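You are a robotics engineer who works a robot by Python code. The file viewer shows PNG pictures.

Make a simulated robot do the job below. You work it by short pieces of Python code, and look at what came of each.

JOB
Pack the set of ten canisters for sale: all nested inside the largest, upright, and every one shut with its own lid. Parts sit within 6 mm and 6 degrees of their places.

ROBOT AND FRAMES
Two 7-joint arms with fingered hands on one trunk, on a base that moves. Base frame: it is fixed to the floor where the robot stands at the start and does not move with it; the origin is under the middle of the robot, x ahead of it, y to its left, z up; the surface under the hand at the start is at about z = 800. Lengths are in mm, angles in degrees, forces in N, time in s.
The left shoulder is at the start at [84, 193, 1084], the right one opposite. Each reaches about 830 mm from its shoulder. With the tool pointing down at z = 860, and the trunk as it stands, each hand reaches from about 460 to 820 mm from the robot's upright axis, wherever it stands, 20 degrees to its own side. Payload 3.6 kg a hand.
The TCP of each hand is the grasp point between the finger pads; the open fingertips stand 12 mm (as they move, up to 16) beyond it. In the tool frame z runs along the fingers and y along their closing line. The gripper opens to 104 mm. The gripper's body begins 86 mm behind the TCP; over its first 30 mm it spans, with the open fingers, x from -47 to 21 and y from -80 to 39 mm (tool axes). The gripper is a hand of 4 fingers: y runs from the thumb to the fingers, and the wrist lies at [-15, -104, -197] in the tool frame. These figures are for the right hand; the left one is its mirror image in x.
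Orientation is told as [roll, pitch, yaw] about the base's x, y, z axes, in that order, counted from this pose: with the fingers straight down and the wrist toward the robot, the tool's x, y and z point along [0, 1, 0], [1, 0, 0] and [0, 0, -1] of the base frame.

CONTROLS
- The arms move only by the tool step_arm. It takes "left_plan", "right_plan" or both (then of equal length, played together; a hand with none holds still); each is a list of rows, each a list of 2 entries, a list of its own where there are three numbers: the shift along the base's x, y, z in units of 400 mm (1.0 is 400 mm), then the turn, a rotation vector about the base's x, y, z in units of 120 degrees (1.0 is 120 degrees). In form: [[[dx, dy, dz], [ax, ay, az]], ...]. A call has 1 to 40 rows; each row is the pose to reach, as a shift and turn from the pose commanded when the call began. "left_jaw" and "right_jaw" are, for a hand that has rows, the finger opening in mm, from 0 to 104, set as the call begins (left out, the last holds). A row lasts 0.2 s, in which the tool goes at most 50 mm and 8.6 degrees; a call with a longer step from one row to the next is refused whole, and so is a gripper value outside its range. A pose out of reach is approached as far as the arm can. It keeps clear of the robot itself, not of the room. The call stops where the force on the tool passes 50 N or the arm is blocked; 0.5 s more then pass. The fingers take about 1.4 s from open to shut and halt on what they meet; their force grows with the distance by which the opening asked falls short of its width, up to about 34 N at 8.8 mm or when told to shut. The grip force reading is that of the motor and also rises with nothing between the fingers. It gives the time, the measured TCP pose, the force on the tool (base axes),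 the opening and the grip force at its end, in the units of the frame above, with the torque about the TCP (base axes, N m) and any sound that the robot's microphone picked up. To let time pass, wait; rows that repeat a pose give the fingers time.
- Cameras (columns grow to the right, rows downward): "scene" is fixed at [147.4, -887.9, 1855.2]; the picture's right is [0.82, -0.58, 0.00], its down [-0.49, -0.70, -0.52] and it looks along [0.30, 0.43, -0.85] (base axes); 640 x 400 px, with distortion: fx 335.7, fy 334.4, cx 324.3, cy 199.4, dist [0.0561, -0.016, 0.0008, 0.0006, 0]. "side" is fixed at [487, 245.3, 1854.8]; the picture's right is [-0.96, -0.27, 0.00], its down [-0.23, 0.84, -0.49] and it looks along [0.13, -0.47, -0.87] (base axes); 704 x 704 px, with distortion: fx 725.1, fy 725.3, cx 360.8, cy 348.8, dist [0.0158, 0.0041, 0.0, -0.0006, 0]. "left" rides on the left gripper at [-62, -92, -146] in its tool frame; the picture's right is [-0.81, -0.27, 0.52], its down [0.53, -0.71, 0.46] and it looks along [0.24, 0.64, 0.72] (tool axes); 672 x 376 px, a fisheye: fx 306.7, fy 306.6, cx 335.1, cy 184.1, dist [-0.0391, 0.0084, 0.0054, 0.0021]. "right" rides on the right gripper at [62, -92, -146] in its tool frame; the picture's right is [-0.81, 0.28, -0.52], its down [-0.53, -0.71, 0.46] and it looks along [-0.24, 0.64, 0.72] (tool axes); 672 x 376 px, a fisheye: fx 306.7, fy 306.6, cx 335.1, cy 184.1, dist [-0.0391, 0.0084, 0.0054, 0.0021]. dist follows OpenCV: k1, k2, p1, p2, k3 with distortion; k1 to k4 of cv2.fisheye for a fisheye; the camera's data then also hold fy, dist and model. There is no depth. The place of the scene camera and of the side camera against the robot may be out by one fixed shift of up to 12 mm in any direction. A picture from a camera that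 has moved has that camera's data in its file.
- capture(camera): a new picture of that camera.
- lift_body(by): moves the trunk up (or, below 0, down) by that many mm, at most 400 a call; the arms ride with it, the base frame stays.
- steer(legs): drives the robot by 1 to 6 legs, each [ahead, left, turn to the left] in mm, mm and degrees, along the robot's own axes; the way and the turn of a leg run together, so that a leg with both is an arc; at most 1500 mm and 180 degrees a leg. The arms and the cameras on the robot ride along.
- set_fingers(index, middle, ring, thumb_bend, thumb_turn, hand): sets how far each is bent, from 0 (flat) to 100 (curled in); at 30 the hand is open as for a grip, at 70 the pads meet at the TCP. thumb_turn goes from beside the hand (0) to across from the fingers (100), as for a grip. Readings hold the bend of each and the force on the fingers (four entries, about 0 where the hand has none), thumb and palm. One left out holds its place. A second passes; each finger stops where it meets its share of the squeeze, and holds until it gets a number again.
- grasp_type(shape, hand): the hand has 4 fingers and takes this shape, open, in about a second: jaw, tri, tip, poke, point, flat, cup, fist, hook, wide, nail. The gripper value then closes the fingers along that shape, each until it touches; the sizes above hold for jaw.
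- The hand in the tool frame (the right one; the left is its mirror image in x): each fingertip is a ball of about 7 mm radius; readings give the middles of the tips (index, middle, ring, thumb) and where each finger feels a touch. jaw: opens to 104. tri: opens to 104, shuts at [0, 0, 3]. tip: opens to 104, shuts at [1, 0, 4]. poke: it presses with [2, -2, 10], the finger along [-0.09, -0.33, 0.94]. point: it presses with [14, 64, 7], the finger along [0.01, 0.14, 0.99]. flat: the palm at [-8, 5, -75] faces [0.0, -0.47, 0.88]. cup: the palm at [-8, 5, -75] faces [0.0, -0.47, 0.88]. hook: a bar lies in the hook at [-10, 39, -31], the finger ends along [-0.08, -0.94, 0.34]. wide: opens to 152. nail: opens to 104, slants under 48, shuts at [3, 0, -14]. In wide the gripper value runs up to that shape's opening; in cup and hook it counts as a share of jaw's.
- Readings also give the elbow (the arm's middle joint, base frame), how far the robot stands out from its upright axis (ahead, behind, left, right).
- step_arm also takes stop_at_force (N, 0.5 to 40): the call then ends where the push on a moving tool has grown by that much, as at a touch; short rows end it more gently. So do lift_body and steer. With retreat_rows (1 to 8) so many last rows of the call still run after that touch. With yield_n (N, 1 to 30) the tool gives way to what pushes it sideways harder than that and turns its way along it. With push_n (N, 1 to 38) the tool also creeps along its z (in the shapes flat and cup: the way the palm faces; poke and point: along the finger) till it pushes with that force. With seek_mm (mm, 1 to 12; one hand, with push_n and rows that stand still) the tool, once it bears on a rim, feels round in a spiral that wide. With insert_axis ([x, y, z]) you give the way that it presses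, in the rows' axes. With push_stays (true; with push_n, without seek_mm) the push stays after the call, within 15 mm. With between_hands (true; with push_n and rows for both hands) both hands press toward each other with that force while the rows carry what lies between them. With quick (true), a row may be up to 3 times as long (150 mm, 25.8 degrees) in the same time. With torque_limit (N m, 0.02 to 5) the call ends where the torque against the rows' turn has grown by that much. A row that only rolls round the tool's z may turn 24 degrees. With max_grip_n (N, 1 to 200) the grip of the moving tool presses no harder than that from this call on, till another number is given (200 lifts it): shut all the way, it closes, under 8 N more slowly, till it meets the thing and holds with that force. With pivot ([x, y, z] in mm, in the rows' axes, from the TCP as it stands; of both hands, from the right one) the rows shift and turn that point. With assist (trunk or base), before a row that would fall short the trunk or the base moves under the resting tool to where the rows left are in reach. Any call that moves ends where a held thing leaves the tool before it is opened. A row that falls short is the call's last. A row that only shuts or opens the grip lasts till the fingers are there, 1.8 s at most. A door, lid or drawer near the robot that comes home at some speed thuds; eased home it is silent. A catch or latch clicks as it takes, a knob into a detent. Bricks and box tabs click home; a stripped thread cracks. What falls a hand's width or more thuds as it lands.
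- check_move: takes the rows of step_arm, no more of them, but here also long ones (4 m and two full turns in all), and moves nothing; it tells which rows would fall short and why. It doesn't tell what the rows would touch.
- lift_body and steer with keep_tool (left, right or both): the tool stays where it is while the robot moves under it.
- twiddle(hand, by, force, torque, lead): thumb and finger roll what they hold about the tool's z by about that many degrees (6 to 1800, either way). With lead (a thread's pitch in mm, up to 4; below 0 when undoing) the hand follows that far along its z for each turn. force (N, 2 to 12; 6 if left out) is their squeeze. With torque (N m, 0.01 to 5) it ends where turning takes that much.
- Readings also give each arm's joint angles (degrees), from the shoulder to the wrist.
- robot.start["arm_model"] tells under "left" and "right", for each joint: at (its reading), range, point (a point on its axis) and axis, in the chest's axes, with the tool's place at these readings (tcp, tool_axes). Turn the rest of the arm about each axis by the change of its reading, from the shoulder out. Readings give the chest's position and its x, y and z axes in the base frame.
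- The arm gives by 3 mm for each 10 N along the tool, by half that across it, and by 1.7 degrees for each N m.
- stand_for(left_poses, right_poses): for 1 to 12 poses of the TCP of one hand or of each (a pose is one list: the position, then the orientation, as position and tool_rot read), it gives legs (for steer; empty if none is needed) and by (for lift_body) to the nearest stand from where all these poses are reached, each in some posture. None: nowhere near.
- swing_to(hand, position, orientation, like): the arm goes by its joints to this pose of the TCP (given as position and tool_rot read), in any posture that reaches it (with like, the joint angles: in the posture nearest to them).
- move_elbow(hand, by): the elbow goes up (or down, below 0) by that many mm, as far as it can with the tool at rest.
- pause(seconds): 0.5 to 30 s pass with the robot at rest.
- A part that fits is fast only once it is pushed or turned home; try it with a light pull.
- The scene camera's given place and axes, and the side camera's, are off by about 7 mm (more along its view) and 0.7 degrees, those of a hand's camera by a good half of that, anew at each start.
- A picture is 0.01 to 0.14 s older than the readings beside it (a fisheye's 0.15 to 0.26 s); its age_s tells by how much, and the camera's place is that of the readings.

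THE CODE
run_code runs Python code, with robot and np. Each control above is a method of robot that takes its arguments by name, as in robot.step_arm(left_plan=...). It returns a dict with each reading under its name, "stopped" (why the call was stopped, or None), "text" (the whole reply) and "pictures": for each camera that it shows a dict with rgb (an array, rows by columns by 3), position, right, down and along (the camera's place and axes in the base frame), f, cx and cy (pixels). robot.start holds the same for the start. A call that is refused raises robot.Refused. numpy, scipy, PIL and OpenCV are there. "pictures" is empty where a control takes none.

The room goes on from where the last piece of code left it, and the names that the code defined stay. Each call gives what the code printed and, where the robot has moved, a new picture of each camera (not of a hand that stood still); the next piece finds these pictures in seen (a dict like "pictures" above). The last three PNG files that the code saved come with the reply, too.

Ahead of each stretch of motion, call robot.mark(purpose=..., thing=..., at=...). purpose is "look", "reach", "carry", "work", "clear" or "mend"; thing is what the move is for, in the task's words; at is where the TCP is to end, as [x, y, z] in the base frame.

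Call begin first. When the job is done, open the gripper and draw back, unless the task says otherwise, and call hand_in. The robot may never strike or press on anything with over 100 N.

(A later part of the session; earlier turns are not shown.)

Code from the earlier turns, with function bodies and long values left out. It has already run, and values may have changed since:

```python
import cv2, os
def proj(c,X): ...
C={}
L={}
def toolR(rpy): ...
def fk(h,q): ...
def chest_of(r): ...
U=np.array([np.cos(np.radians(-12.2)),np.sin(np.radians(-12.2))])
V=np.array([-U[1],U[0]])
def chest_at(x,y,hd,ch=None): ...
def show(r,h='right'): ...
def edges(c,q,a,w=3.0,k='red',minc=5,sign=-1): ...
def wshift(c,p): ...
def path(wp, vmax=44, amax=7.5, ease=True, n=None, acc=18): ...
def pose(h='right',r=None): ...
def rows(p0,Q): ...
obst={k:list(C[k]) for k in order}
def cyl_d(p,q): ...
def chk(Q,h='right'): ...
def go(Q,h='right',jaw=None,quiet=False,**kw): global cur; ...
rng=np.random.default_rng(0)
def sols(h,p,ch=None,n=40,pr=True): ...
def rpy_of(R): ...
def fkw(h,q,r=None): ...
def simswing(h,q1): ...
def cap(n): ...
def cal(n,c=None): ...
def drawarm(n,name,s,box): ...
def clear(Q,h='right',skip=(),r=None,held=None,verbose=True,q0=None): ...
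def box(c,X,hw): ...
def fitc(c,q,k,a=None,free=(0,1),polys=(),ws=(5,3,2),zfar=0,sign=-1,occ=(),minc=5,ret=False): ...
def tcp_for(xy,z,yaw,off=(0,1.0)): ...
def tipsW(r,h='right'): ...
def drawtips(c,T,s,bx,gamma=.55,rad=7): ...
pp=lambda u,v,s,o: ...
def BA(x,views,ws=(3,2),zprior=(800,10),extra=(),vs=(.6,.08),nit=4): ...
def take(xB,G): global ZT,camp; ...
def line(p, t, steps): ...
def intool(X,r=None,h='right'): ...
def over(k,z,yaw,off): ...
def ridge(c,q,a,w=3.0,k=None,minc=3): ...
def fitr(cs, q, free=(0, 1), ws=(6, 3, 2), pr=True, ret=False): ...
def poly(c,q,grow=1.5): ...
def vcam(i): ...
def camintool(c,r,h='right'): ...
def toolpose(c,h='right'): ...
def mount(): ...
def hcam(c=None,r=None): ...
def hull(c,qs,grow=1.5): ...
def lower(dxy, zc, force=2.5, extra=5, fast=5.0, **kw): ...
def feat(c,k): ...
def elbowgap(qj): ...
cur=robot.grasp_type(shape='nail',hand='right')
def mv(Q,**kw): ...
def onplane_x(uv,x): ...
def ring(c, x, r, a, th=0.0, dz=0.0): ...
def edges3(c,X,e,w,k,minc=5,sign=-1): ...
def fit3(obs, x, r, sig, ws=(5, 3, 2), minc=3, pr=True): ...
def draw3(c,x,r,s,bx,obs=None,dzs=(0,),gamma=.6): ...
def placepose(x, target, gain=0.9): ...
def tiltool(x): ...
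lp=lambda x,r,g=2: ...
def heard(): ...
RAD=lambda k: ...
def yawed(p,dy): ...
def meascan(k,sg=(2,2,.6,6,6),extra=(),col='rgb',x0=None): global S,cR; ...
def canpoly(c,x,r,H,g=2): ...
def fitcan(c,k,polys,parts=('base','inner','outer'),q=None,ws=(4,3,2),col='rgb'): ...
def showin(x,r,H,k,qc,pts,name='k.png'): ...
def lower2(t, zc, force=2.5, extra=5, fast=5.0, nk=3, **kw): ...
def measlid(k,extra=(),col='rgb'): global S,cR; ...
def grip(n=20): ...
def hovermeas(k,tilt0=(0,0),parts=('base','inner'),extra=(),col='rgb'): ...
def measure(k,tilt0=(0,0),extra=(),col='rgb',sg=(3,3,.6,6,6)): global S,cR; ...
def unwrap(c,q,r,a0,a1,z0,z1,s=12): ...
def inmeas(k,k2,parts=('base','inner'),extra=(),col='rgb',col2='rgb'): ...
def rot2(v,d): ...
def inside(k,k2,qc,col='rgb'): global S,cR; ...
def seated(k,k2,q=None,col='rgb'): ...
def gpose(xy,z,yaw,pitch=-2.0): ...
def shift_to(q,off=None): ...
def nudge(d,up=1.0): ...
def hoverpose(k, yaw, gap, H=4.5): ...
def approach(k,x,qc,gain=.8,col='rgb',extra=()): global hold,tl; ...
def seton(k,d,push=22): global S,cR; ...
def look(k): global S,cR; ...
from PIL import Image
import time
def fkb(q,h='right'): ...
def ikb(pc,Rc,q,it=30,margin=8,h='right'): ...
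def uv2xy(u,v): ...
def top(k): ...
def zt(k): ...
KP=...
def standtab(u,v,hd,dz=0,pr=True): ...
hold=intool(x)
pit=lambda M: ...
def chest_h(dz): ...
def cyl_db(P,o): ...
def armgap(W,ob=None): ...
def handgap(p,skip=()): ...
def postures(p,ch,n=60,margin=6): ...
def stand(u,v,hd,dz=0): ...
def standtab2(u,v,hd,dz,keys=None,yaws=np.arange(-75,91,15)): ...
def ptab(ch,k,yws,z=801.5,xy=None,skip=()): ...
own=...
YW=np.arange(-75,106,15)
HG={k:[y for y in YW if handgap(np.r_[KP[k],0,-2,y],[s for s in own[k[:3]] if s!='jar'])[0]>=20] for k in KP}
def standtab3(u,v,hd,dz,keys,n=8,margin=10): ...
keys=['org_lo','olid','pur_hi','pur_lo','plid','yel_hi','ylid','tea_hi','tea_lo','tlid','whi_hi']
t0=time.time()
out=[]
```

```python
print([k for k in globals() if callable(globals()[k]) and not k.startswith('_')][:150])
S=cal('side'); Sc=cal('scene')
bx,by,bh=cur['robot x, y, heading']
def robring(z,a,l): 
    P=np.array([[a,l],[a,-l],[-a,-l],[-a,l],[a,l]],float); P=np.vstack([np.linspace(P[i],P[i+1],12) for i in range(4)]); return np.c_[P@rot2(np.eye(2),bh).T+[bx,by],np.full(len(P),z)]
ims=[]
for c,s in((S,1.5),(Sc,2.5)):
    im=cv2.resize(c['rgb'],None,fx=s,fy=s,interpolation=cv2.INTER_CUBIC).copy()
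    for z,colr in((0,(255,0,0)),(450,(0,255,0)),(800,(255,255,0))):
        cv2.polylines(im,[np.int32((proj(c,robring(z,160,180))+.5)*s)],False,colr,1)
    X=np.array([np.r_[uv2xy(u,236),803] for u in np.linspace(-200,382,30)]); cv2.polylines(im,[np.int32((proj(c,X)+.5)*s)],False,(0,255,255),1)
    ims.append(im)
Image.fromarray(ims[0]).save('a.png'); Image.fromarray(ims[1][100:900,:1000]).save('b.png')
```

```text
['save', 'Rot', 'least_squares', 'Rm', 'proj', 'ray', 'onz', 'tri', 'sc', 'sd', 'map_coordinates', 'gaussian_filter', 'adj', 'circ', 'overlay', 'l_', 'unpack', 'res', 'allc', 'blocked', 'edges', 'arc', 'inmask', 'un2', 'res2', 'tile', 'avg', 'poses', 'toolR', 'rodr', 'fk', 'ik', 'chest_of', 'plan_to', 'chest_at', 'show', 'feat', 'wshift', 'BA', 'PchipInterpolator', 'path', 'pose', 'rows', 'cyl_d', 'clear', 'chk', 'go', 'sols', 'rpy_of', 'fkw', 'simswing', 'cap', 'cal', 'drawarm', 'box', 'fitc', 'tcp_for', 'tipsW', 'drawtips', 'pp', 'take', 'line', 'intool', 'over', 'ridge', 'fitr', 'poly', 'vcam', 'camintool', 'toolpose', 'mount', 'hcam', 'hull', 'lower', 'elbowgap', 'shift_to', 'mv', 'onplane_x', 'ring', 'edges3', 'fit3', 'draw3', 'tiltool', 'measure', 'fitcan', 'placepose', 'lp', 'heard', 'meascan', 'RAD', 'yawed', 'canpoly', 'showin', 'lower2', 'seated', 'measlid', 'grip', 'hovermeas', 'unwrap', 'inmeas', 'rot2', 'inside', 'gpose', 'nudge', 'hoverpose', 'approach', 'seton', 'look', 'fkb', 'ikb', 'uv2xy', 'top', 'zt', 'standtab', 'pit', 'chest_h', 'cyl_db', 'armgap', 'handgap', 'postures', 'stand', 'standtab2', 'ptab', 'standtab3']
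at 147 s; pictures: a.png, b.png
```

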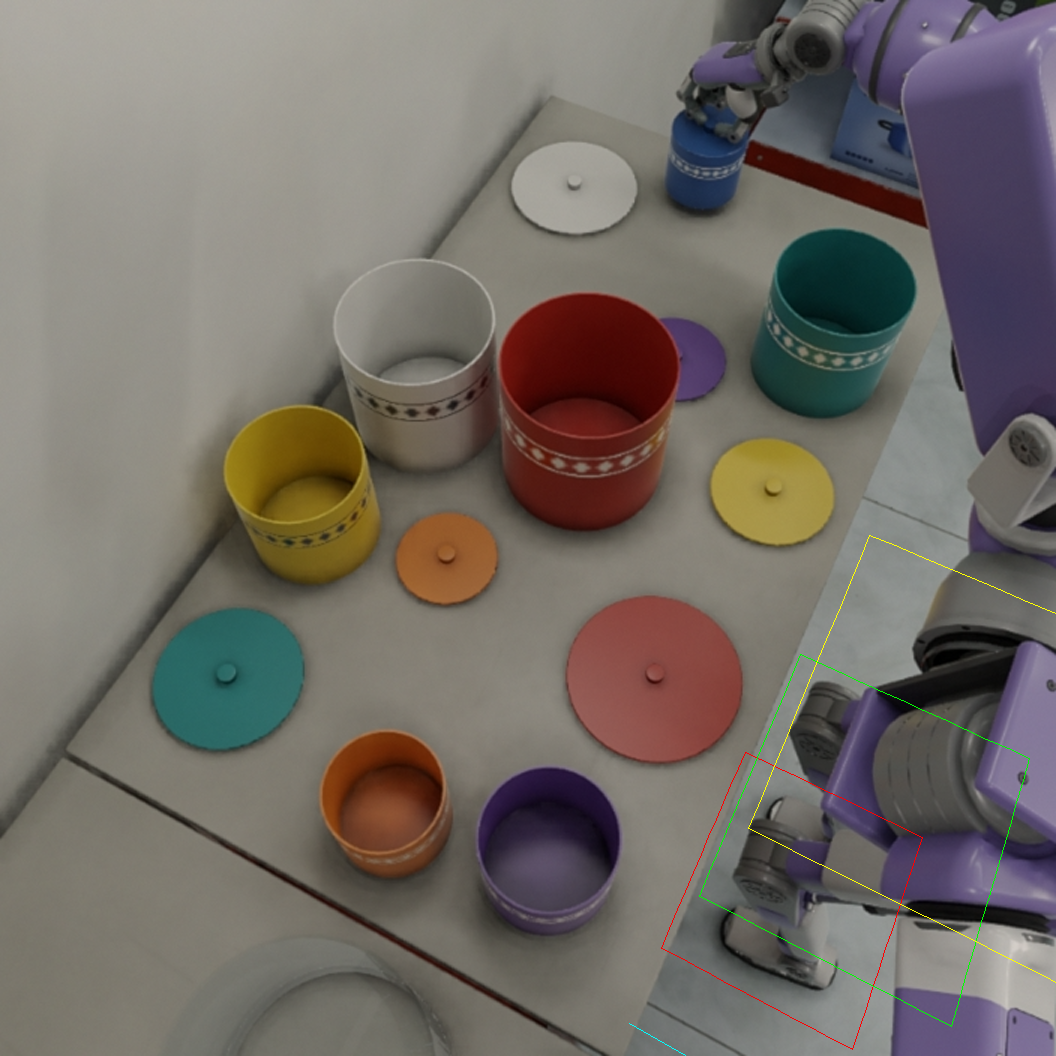

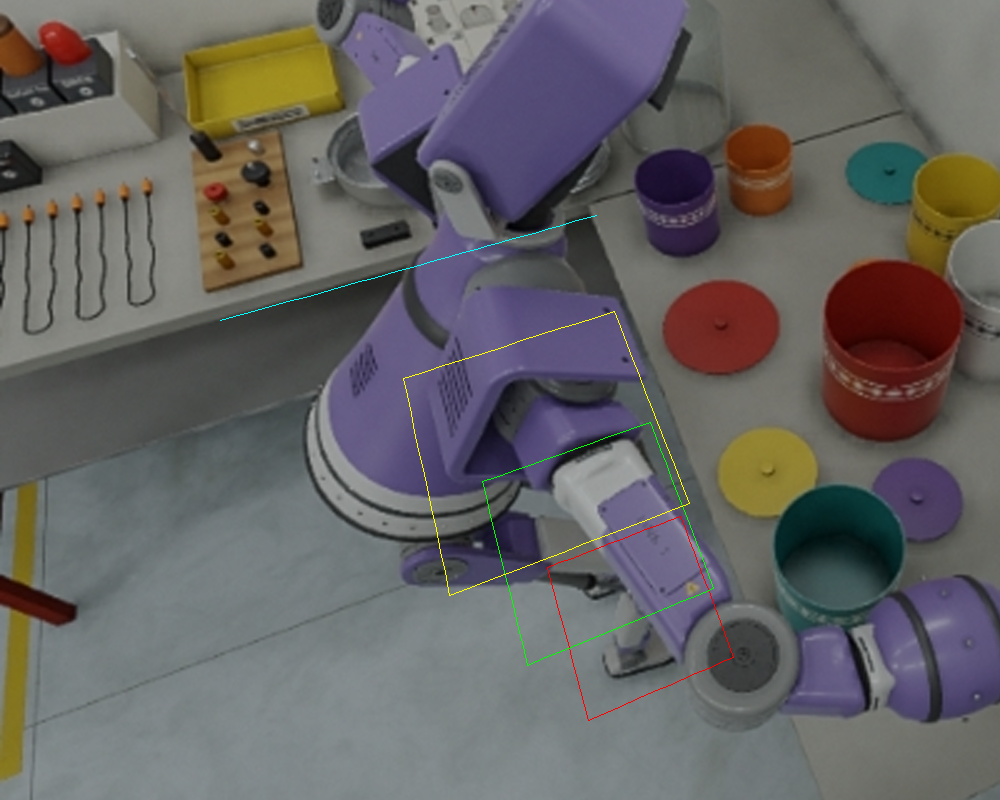

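```python
robot.mark(purpose='carry',thing='shut blue canister into the orange canister',at=[680.,35.,884.])
cur=robot.lift_body(by=65); show(cur)
if cur['stopped']: raise RuntimeError(cur['stopped'])
p=pose()
Q=path([p,np.r_[p[:3]+[10,45,70],yawed(p,2)],np.r_[605,-670,1092,yawed(p,7)],np.r_[640,-470,1098,yawed(p,12)],np.r_[650,-330,1095,yawed(p,15)]])
w=clear(Q,held=(49,80)); chk(Q); print(cur['chest position'],cur['chest axes'],cur['trunk travel left (down, up)'])
```

```text
t 147.9 stop None | pos [562.4, -856.6, 961.6] rot [-1.8, -2.0, -24.7] F [-0.3, 0.8, -2.7] T [-0.05, 0.04, 0.01] w 11.5 g 20.0
   tips [[3.3, 13.1, -13.4], [-7.2, -2.5, -59.1], [-25.0, -4.0, -65.9], [3.1, -14.5, -15.5]] ff [17.3, 0.1, 0.0, 0.0, 16.7, 0.0] bend [74.0, 100.0, 100.0, 50.0, 100.0]
   q [58.6, 69.6, -29.6, 70.0, 67.0, -53.9, 4.5] elbow [198.0, -685.7, 1148.6] base [158.1, -189.7, -11.7] chest [187.8, -194.7, 1240.7]
   >> right_touch: [[3.1, 8.9, -12.3], -, -, [3.2, -10.4, -12.0]]
rows 16 ikerr 0.2 {'hand': (113, 'red', 15), 'fore': (115, 'teal', 13), 'upper': (147, 'teal', 13), 'held': (27, 'red', 15)} q [  90.   22.  -53.  112.   38. -110.   59.] elbow [ 424. -538. 1138.]
check: every row is in reach
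[187.8, -194.7, 1240.7] [[0.9091, -0.1917, -0.3698], [0.2064, 0.9785, 0.0002], [0.3618, -0.0765, 0.9291]] [-462.0, 74.0]
at 148 s; pictures: scene, right, left, side
```

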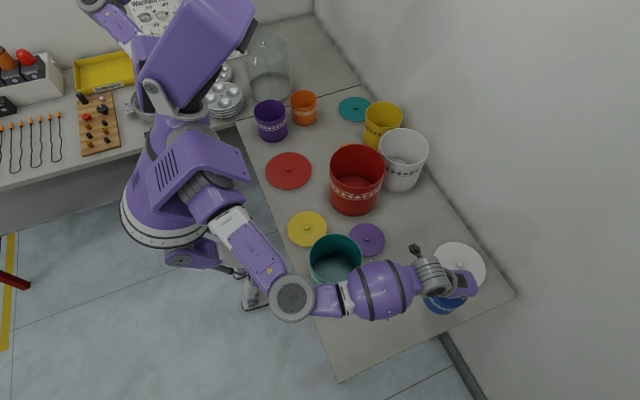

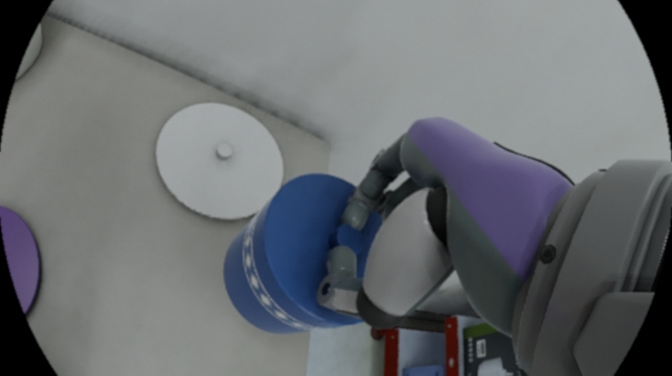

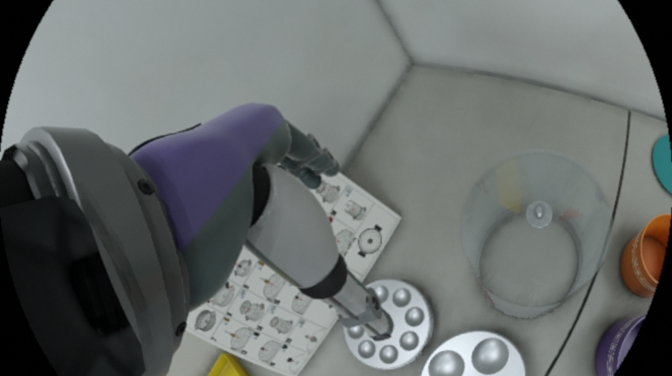

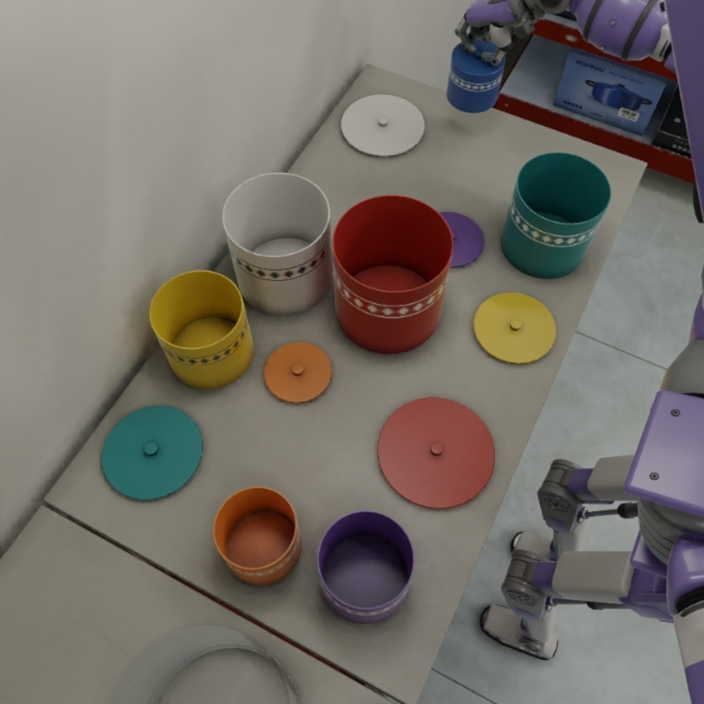

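```python
mv(Q)
if min(cur['right_finger forces'][0],cur['right_finger forces'][4])<12: raise RuntimeError('grip')
cur=robot.steer(legs=[[42,131,19.7]]); show(cur)
bx,by,bh=cur['robot x, y, heading']; print('u,v',np.dot([bx,by],U),np.dot([bx,by],V),cur['left_position'],cur['left_tool_rot'])
x,r,H,b,ob=meascan('blue',x0=np.r_[pose()[:3]+toolR(pose()[3:])@hold,0,0])
```

```text
t 152.1 stop None | pos [649.0, -330.2, 1096.9] rot [-1.5, -2.0, -9.7] F [0.2, -0.4, -2.7] T [-0.01, 0.0, 0.01] w 11.4 g 20.0
   tips [[3.3, 13.1, -13.4], [-7.2, -2.5, -59.1], [-25.0, -4.0, -65.9], [3.1, -14.5, -15.5]] ff [17.8, 0.1, 0.0, 0.0, 17.9, 0.0] bend [74.0, 100.0, 100.0, 50.0, 100.0]
   q [96.9, 26.0, -61.6, 112.6, 45.3, -104.3, 65.6] elbow [419.3, -559.7, 1173.4] base [158.1, -189.7, -11.7] chest [187.6, -194.4, 1240.9]
   >> right_touch: [[2.5, 9.3, -12.9], -, -, [3.4, -10.1, -11.6]]
t 154.1 stop None | pos [714.8, -35.5, 1099.9] rot [-1.6, -2.4, 9.6] F [0.0, 0.0, -2.0] T [-0.02, 0.03, -0.01] w 11.1 g 20.2
   tips [[3.3, 13.1, -13.4], [-7.2, -2.5, -59.1], [-25.0, -4.0, -65.9], [3.1, -14.5, -15.5]] ff [17.7, 0.1, 0.1, 0.1, 17.6, 0.1] bend [74.0, 100.0, 100.0, 50.0, 100.0]
   q [96.9, 26.0, -61.8, 112.7, 44.9, -104.3, 65.5] elbow [574.0, -325.6, 1170.4] base [202.9, -64.9, 7.3] chest [233.8, -60.0, 1241.1]
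   >> right_touch: [[3.6, 9.1, -12.3], -, -, [2.4, -9.5, -12.1]]
u,v 212.0326642406036 -20.55649033836927 [379.8, 597.4, 1201.0] [0.0, -0.1, 64.4]
  fit3 [715.73, -33.3, 1105.11, 0.93, 1.67] +- [0.1, 0.1, 0.2, 0.1, 0.1] n [55, 50] res 0.18
  in tool [ 1.9  1.5 -5.2] tilt [3.9 2.8] bottom [ 713.2  -31.9 1019.8]
at 154 s; pictures: scene, right, left, side
```

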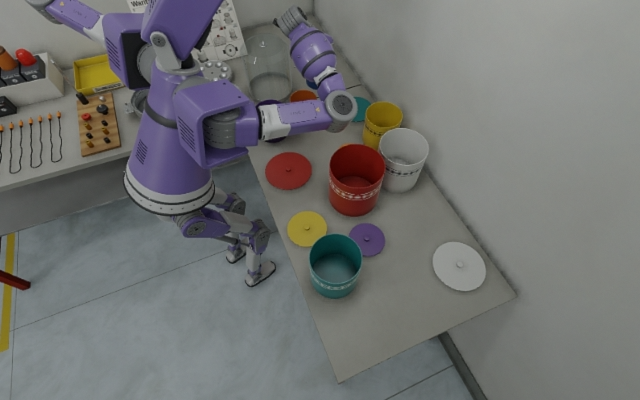

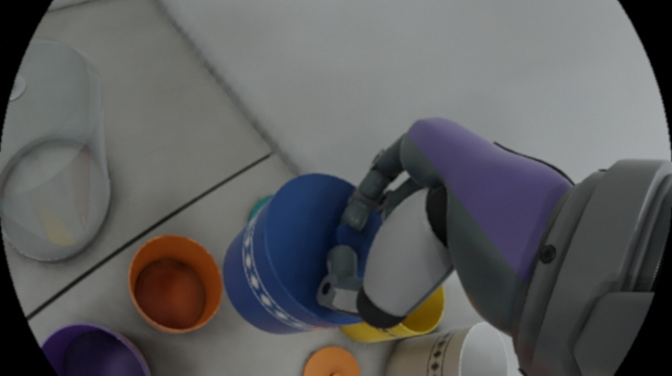

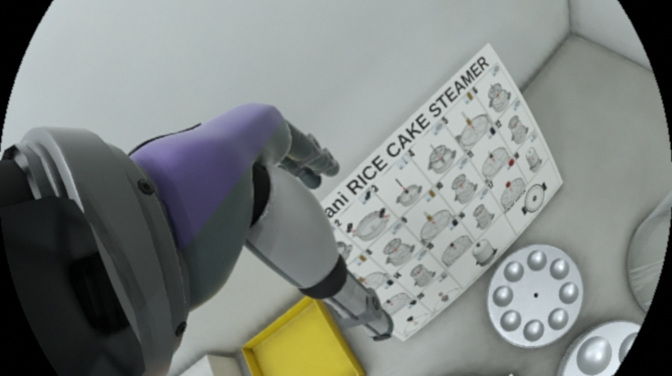

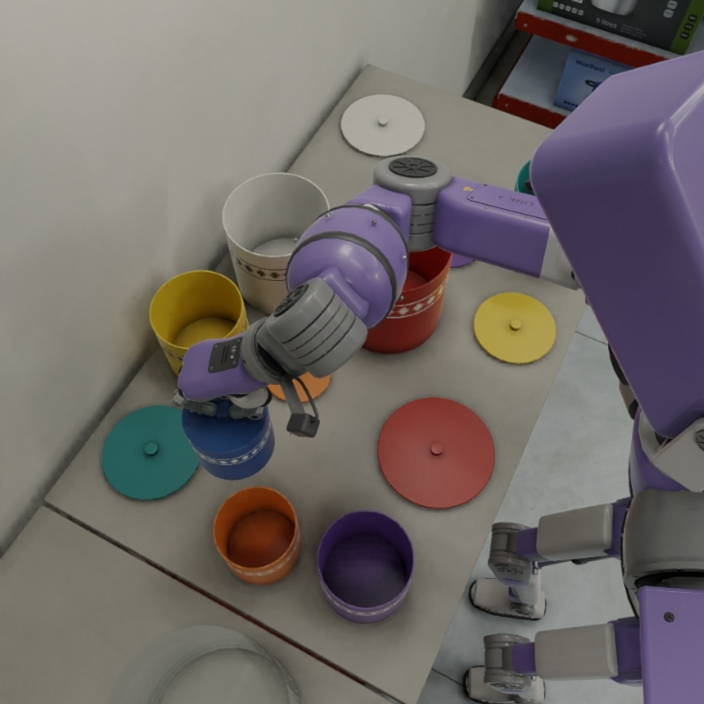

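```python
hold=intool(x); tl=tiltool(x); p=pose()
t=hoverpose('orange',8,24,H=H); print(t)
Q=path([p,np.r_[(p[:2]*.3+t[:2]*.7),1055,t[3:]],t],acc=14); clear(Q,skip=['orange'],held=(49,80)); 
Q3=np.array([t-[0,0,d,0,0,0] for d in np.linspace(0,122,6)]); clear(np.vstack([Q,Q3]),skip=['orange'])
mv(Q)
x,H,qc=inmeas('blue','orange')
```

```text
[ 679.6   33.2 1007.7   -2.8   -3.9    8.1]
rows 6 ikerr 0.2 {'fore': (79, 'red', 5), 'upper': (124, 'red', 5), 'hand': (110, 'purple', 5), 'held': (41, 'purple', 5)} q [  90.   16.  -74.  111.   31. -104.   77.] elbow [ 571. -269. 1127.]
rows 12 ikerr 0.2 {'fore': (31, 'red', 11), 'upper': (92, 'red', 11), 'hand': (34, 'purple', 11)} q [ 80.  17. -84. 103.  19. -90.  81.] elbow [ 545. -277. 1074.]
t 156.3 stop None | pos [678.6, 35.1, 1008.1] rot [-2.9, -3.6, 8.2] F [0.6, 0.1, -1.9] T [0.0, 0.02, -0.04] w 11.1 g 19.7
   tips [[3.3, 13.1, -13.4], [-7.2, -2.5, -59.1], [-25.0, -4.0, -65.9], [3.1, -14.5, -15.5]] ff [18.0, 0.0, 0.0, 0.0, 17.8, 0.0] bend [74.0, 100.0, 100.0, 50.0, 100.0]
   q [92.3, 16.3, -76.6, 110.9, 33.2, -102.4, 79.2] elbow [577.1, -267.0, 1138.8] base [203.0, -64.5, 7.3] chest [233.9, -59.0, 1241.4]
   >> right_touch: [[2.5, 9.2, -12.1], -, -, [3.0, -9.8, -13.0]]
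  fit3 [677.2, 37.65, 1014.84, 0.54, -0.65] +- [0.1, 0.1, 0.2, 0.1, 0.1] n [51, 50] res 0.10
  in tool [ 2.4 -0.6 -6.9] tilt [2.9 3.3] bottom [678.2  38.5 929.5]
  can orange [679.39, 35.75, 903.53] n [38, 37] res [-0.19, 0.01]
  can orange [678.88, 35.63, 903.53] n [37] res [-0.01]
  can orange [679.57, 35.89, 903.53] n [37] res [-0.02]
  bottom-can [-1.2  2.7] gap 26.0
at 156 s; pictures: scene, right, side, k.png
```

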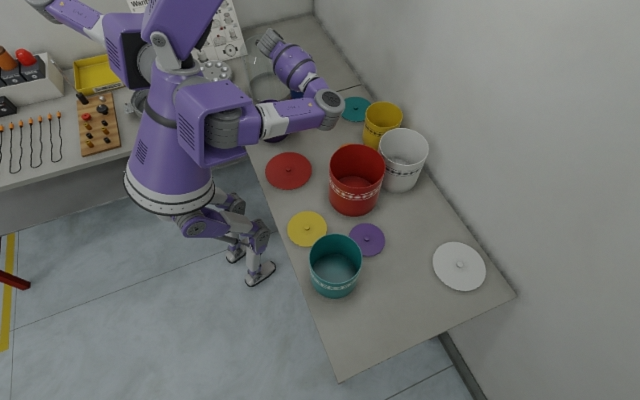

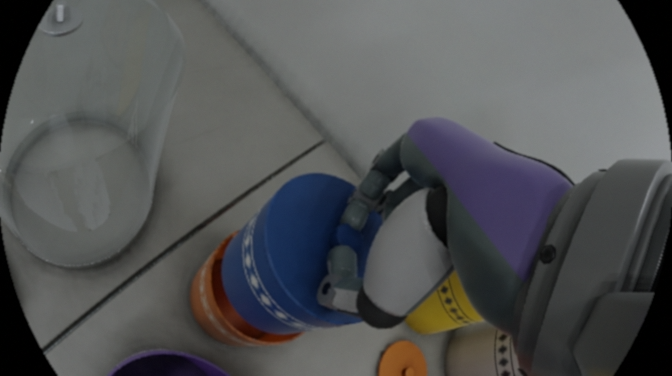

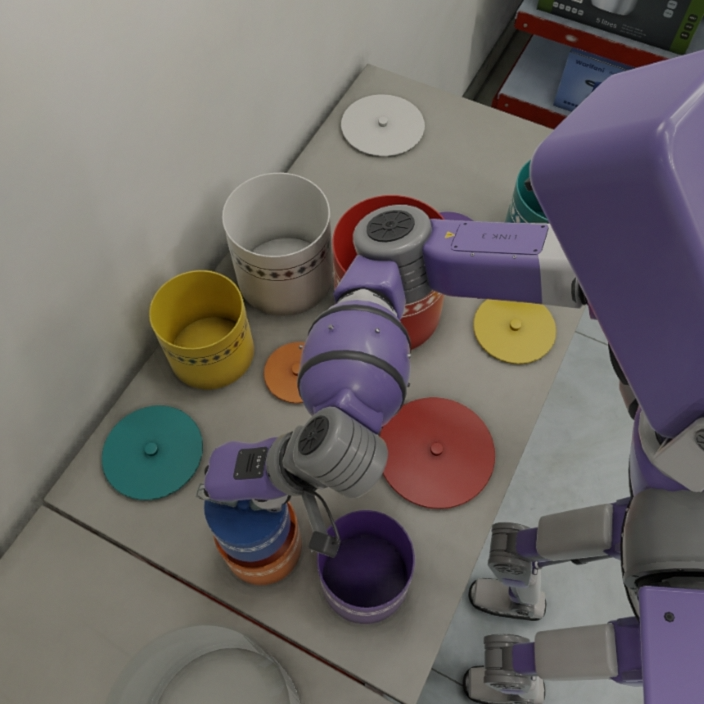

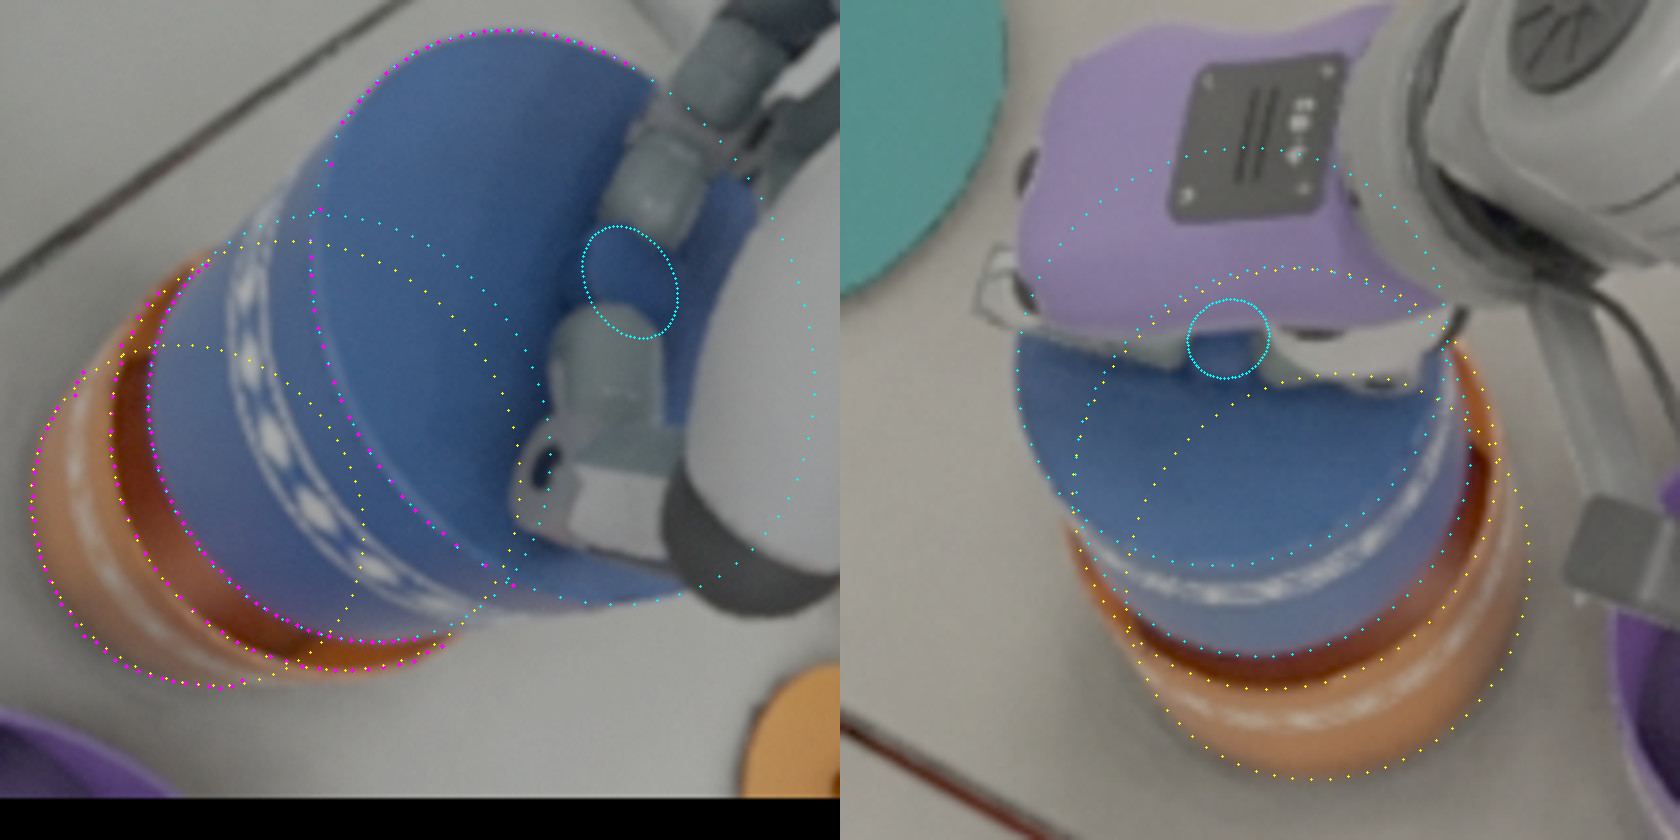

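```python
hold=intool(x); tl=tiltool(x)
t=placepose(x,[qc[0]-1.0,qc[1],ZT+2.3+H]); print(t)
clear(np.array([pose()+(t-pose())*s for s in np.linspace(0,1,8)]),skip=['orange'])
lower2(t,t[2]+1)
print(elbowgap(cur['right_joint angles']))
x,qc=inside('blue','orange',qc)
```

```text
[679.7  33.1 884.5  -3.3  -3.    8.2]
rows 8 ikerr 0.0 {'fore': (40, 'red', 7), 'upper': (98, 'red', 7), 'hand': (35, 'purple', 7)} q [ 82.  17. -86. 103.  21. -90.  82.] elbow [ 551. -276. 1084.]
t 163.1 stop stopped in row 31 (right hand): the force on the tool changed by as much as was asked; the commanded pose now lies on the row's line, as far along as the tool got | pos [679.3, 32.1, 885.0] rot [-3.3, -3.4, 8.2] F [-1.1, -0.3, -1.4] T [0.0, 0.04, 0.01] w 11.1 g 19.9
   tips [[3.3, 13.1, -13.4], [-7.2, -2.5, -59.1], [-25.0, -4.0, -65.9], [3.1, -14.5, -15.5]] ff [18.8, 0.1, 0.0, 0.1, 18.6, 0.1] bend [73.0, 100.0, 100.0, 50.0, 100.0]
   q [82.0, 17.2, -86.1, 103.2, 20.9, -89.7, 82.4] elbow [550.4, -275.1, 1083.2] base [203.0, -64.5, 7.3] chest [234.0, -59.0, 1241.1]
   >> right_touch: [[3.1, 9.3, -11.9], -, -, [2.5, -8.8, -11.2]]
((35, 'red'), np.float64(1011.0041143111793))
  fit3 [679.26, 34.33, 891.73, 0.0, -0.0] +- [0.2, 0.2, 0.0, 0.0, 0.0] n [16] res 0.10
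  can orange [678.64, 35.61, 903.53] n [40] res [0.0]
  offset [ 0.6 -1.3] by grip [-0.7 -0.9]
at 163 s; pictures: scene, right, side, k.png
```

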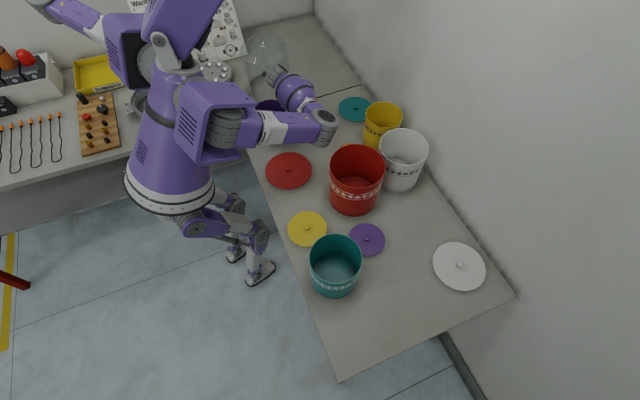

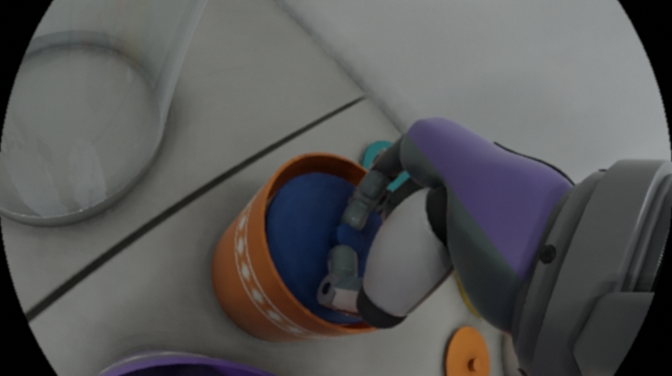

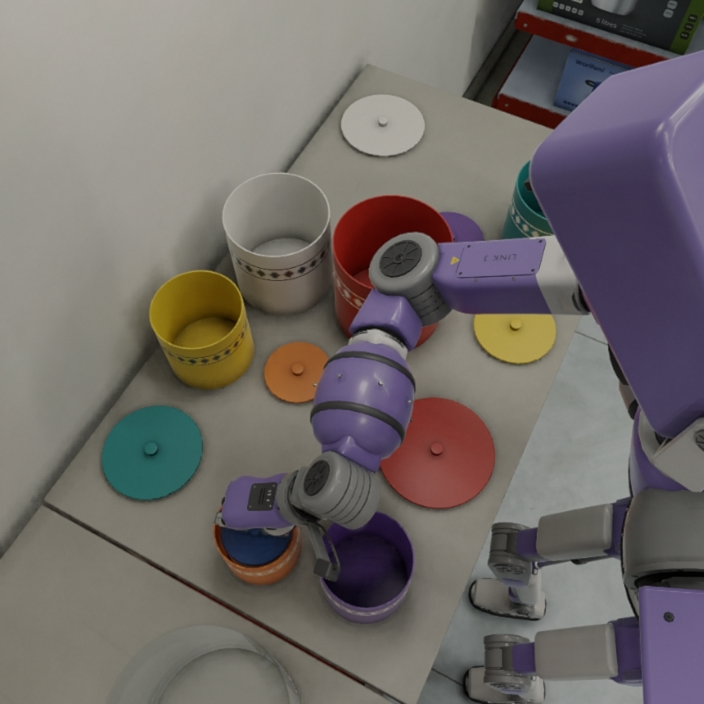

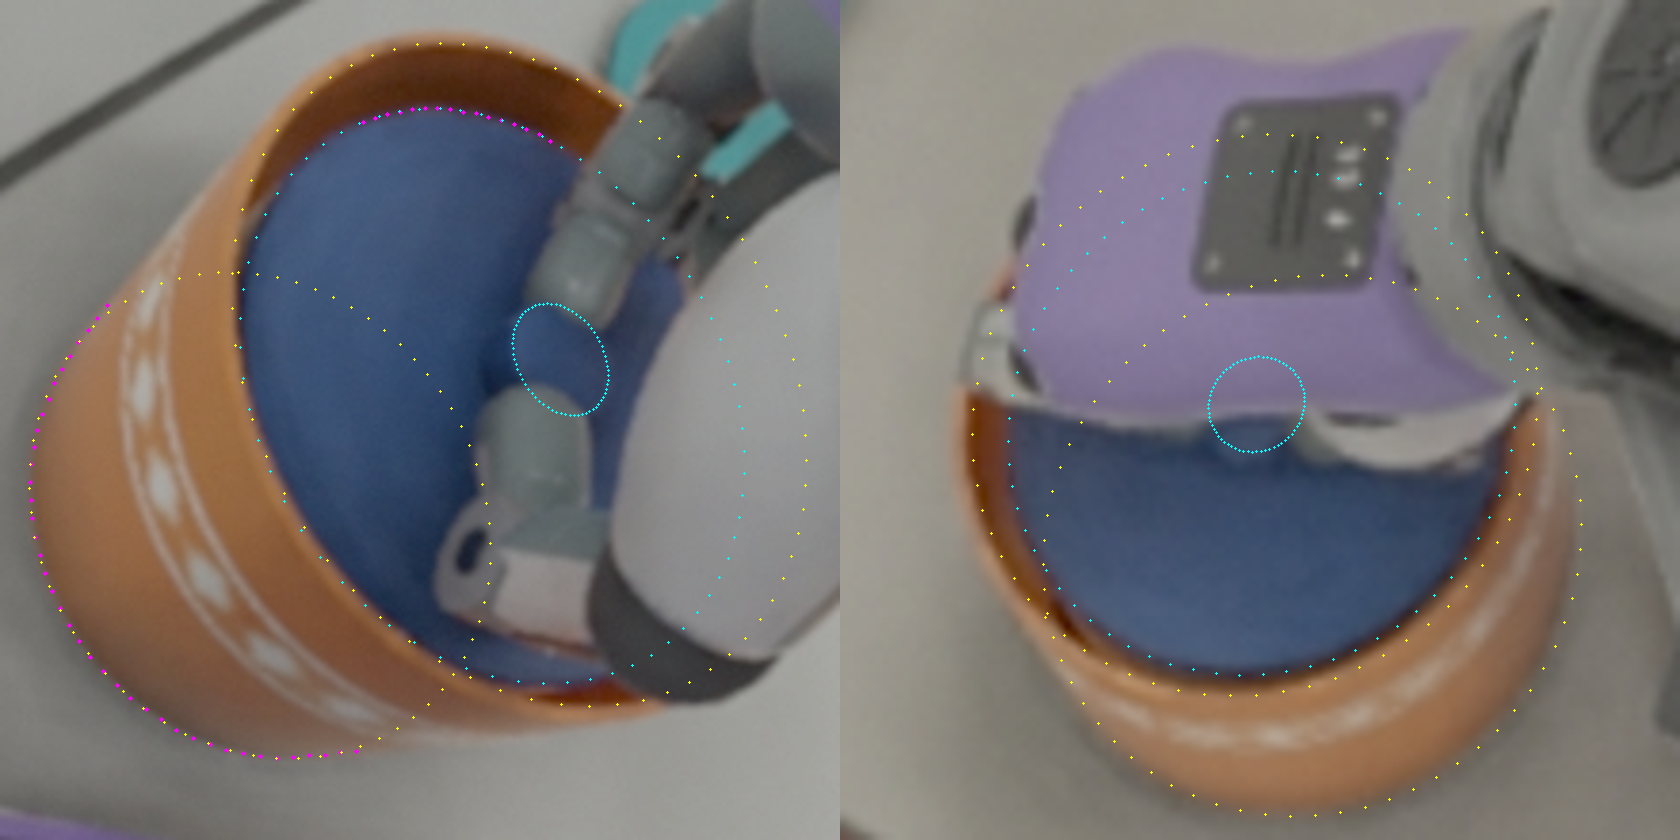

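```python
p=pose()
robot.mark(purpose='clear',thing='blue canister in the orange canister',at=[float(a) for a in p[:3]+[0,0,60]])
go([p-[0,0,.6,0,0,0]]*3,jaw=19,quiet=True); print(cur['right_width'],cur['right_finger forces'],cur['right_force'])
p=pose(); mv(path([p,p+[0,0,62,0,0,0]],acc=9),jaw=26)
cR=hcam(); S=cal('side')
x,qc=seated('blue','orange',qc)
```

```text
18.6 [0.3, 0.1, 0.1, 0.1, 2.3, 0.0] [0.2, 0.3, 2.3]
t 166.7 stop None | pos [679.8, 31.8, 947.8] rot [-3.3, -3.5, 8.1] F [-0.5, 0.8, 0.0] T [0.04, -0.02, 0.0] w 26.2 g 0.1
   tips [[2.0, 19.9, -13.1], [-7.9, -3.9, -46.7], [-24.3, -7.1, -56.5], [2.1, -21.1, -14.9]] ff [0.1, 0.1, 0.0, 0.0, 0.0, 0.0] bend [71.0, 93.0, 95.0, 50.0, 100.0]
   q [86.9, 17.5, -81.4, 108.3, 26.9, -96.4, 80.4] elbow [564.2, -277.7, 1108.5] base [203.0, -64.5, 7.3] chest [233.7, -59.1, 1241.5]
  can orange [679.08, 36.05, 903.53] n [39, 52] res [-0.5, -0.17]
  fit3 [680.29, 34.07, 891.2, -0.0, 0.0] +- [0.1, 0.2, 0.0, 0.0, 0.0] n [34] res 0.12
  offset [ 1.2 -2. ]
at 167 s; pictures: scene, right, side, k.png
```

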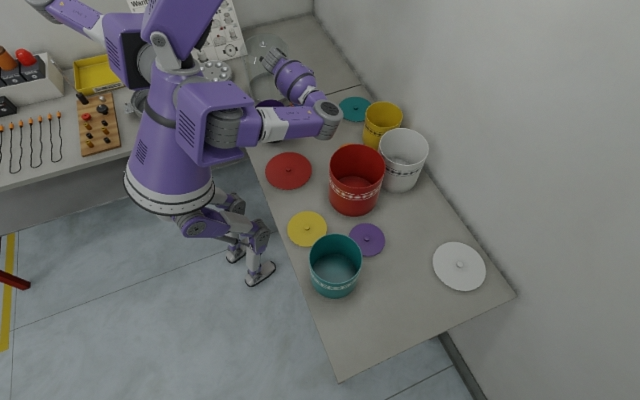

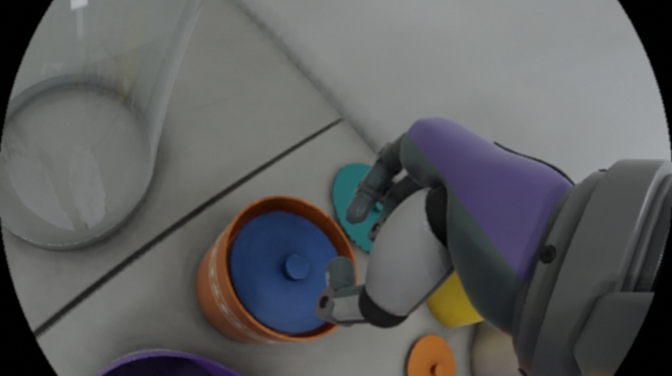

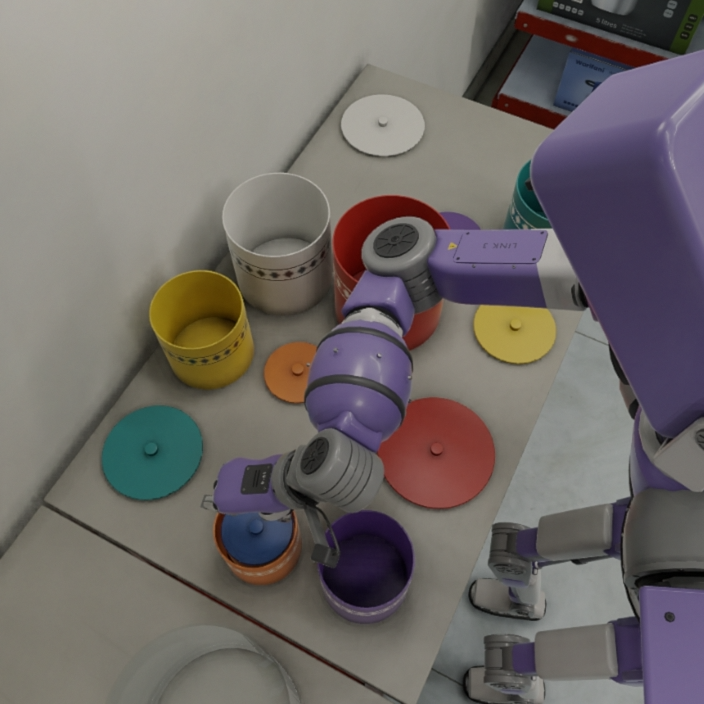

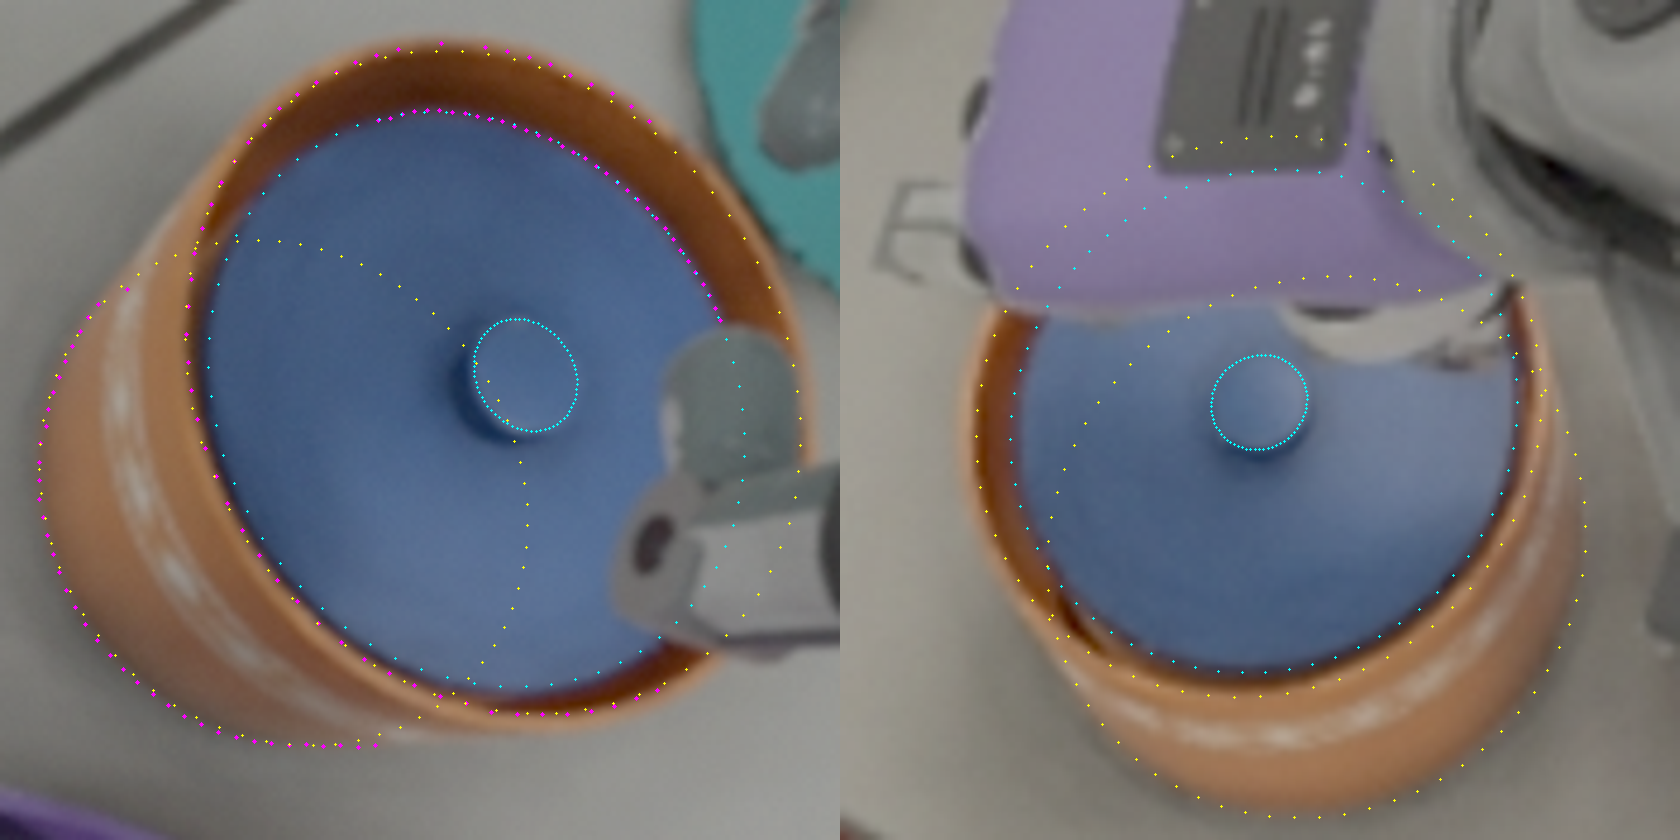

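```python
C['orange'][:2]=[678.9,35.8]; obst['orange'][:2]=[678.9,35.8]
CUM={'blue':np.array([1.2,-2.0])}; CUM['pink']=CUM['blue']+rot2([2.4,-2.3],33); CUM['green']=CUM['blue']+rot2([2.7,.1],33); CUM['cream']=CUM['blue']+rot2([2.1,0],33); print(CUM)
ch=chest_of(cur)
def swingchk(q1,q0=None,n=13,pr=True,skip=(),held=None):
    q0=np.array(cur['right_joint angles'] if q0 is None else q0); ch=chest_of(cur); qs=q0+np.outer(np.linspace(0,1,n),np.array(q1)-q0)
    t,T,pts,ax=fkb(qs); W=pts@ch[1].T+ch[0]; P=t@ch[1].T+ch[0]; g=armgap(W); hg=[]
    for i in range(n):
        p=np.r_[P[i],rpy_of(ch[1]@T[i])]; hg.append(handgap(p,skip))
        if pr: print('  ',np.round(p),'elbow',np.round(W[i,3]),'arm',round(g[i]),'hand',hg[-1])
    return g.min(),min(hg)
for yw in (-60,-50):
    p=gpose(L['orange'],845,yw); q,W=postures(p,ch,n=150); g=armgap(W)
    for i in np.linspace(len(q)//3,len(q)-1,6).astype(int):
        print(yw,np.round(q[i]),np.round(W[i,3]),round(g[i]),swingchk(q[i],pr=False),end=' -> '); clear([p-[0,0,d,0,0,0] for d in (0,15,30,44)],q0=q[i])
p=pose(); t=gpose(L['orange'],835,-55)
Q=path([p,np.r_[695,-90,950,0,-2,-20],np.r_[t[:2]+[-4,25],880,0,-2,-50],t]); clear(Q,skip=['orange'])
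```

```text
{'blue': array([ 1.2, -2. ]), 'pink': array([ 4.5, -2.6]), 'green': array([ 3.4, -0.4]), 'cream': array([ 3. , -0.9])}
-60 [  67.   39.  -66.  100.   22. -109.  116.] [ 490. -397. 1060.] 9 (np.float64(8.032241212150126), (23, 'orange')) -> rows 4 ikerr 0.3 {'hand': (50, 'yellow', 3), 'fore': (-5, 'red', 3), 'upper': (74, 'red', 3)} q [  64.   37.  -68.   94.   19. -103.  118.] elbow [ 484. -389. 1045.]
-60 [  72.   40.  -73.  100.   26. -107.  120.] [ 500. -401. 1076.] 19 (np.float64(19.29212219253698), (22, 'orange')) -> rows 4 ikerr 0.3 {'hand': (50, 'yellow', 3), 'fore': (-2, 'red', 3), 'upper': (78, 'red', 3)} q [  69.   38.  -75.   94.   23. -101.  122.] elbow [ 495. -392. 1061.]
-60 [  80.   42.  -84.  100.   33. -103.  127.] [ 516. -404. 1105.] 33 (np.float64(32.866522515024855), (20, 'orange')) -> rows 4 ikerr 0.3 {'hand': (50, 'yellow', 3), 'fore': (8, 'red', 3), 'upper': (89, 'red', 3)} q [ 77.  39. -87.  94.  30. -98. 128.] elbow [ 512. -394. 1087.]
-60 [  92.   41. -100.  100.   42.  -97.  134.] [ 536. -400. 1145.] 47 (np.float64(46.82350032602395), (17, 'orange')) -> rows 4 ikerr 0.3 {'hand': (50, 'yellow', 3), 'fore': (24, 'red', 3), 'upper': (111, 'red', 3)} q [  88.   39. -102.   94.   39.  -93.  136.] elbow [ 534. -388. 1124.]
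-60 [ 102.   39. -114.  100.   49.  -91.  141.] [ 551. -389. 1180.] 60 (np.float64(60.205401508333935), (13, 'orange')) -> rows 4 ikerr 0.3 {'hand': (50, 'yellow', 3), 'fore': (36, 'red', 3), 'upper': (134, 'red', 3)} q [  97.   36. -116.   94.   46.  -87.  142.] elbow [ 552. -376. 1156.]
-60 [ 119.   28. -140.  100.   63.  -75.  152.] [ 576. -339. 1250.] 93 (np.float64(61.55056093888092), (-8, 'orange')) -> rows 4 ikerr 0.3 {'hand': (50, 'yellow', 3), 'fore': (66, 'red', 3), 'upper': (184, 'red', 3)} q [ 113.   25. -141.   94.   60.  -72.  153.] elbow [ 580. -326. 1218.]
-50 [  51.   34.  -45.  104.    5. -106.   94.] [ 445. -386. 1009.] 2 (np.float64(-11.574028650667294), (27, 'orange')) -> rows 4 ikerr 0.0 {'hand': (42, 'yellow', 0), 'fore': (-2, 'red', 3), 'upper': (79, 'red', 0)} q [  48.   33.  -47.   98.    3. -100.   96.] elbow [ 436. -380.  999.]
-50 [  59.   40.  -58.  104.   14. -104.  104.] [ 468. -406. 1042.] 4 (np.float64(-1.6070862843191946), (24, 'orange')) -> rows 4 ikerr 0.3 {'hand': (42, 'yellow', 0), 'fore': (-11, 'red', 3), 'upper': (77, 'red', 3)} q [ 57.  38. -60.  98.  11. -98. 106.] elbow [ 460. -398. 1029.]
-50 [  73.   44.  -77.  104.   25. -100.  115.] [ 496. -418. 1089.] 22 (np.float64(22.2371472595149), (21, 'orange')) -> rows 4 ikerr 0.3 {'hand': (42, 'yellow', 0), 'fore': (-3, 'red', 3), 'upper': (86, 'red', 3)} q [ 70.  42. -79.  98.  22. -95. 117.] elbow [ 492. -409. 1073.]
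-50 [ 88.  45. -96. 104.  35. -95. 125.] [ 521. -417. 1134.] 36 (np.float64(35.8860348211206), (19, 'orange')) -> rows 4 ikerr 0.3 {'hand': (42, 'yellow', 0), 'fore': (11, 'red', 3), 'upper': (107, 'red', 3)} q [ 84.  42. -98.  98.  31. -90. 127.] elbow [ 519. -406. 1114.]
-50 [ 101.   43. -113.  104.   42.  -88.  133.] [ 541. -406. 1176.] 52 (np.float64(51.52283711332245), (16, 'orange')) -> rows 4 ikerr 0.3 {'hand': (42, 'yellow', 0), 'fore': (25, 'red', 3), 'upper': (132, 'red', 3)} q [  96.   40. -115.   98.   39.  -84.  135.] elbow [ 542. -393. 1153.]
-50 [ 119.   31. -140.  104.   54.  -74.  146.] [ 570. -357. 1248.] 84 (np.float64(61.55056093888092), (-3, 'orange')) -> rows 4 ikerr 0.3 {'hand': (42, 'yellow', 0), 'fore': (55, 'red', 3), 'upper': (182, 'red', 3)} q [ 113.   29. -141.   98.   51.  -71.  149.] elbow [ 575. -344. 1217.]
rows 11 ikerr 0.3 {'fore': (11, 'red', 10), 'upper': (84, 'red', 10), 'hand': (43, 'yellow', 8)} q [  69.   41.  -71.  101.   23. -103.  116.] elbow [ 491. -406. 1069.]
at 167 s; pictures: none, as the robot has not moved
```

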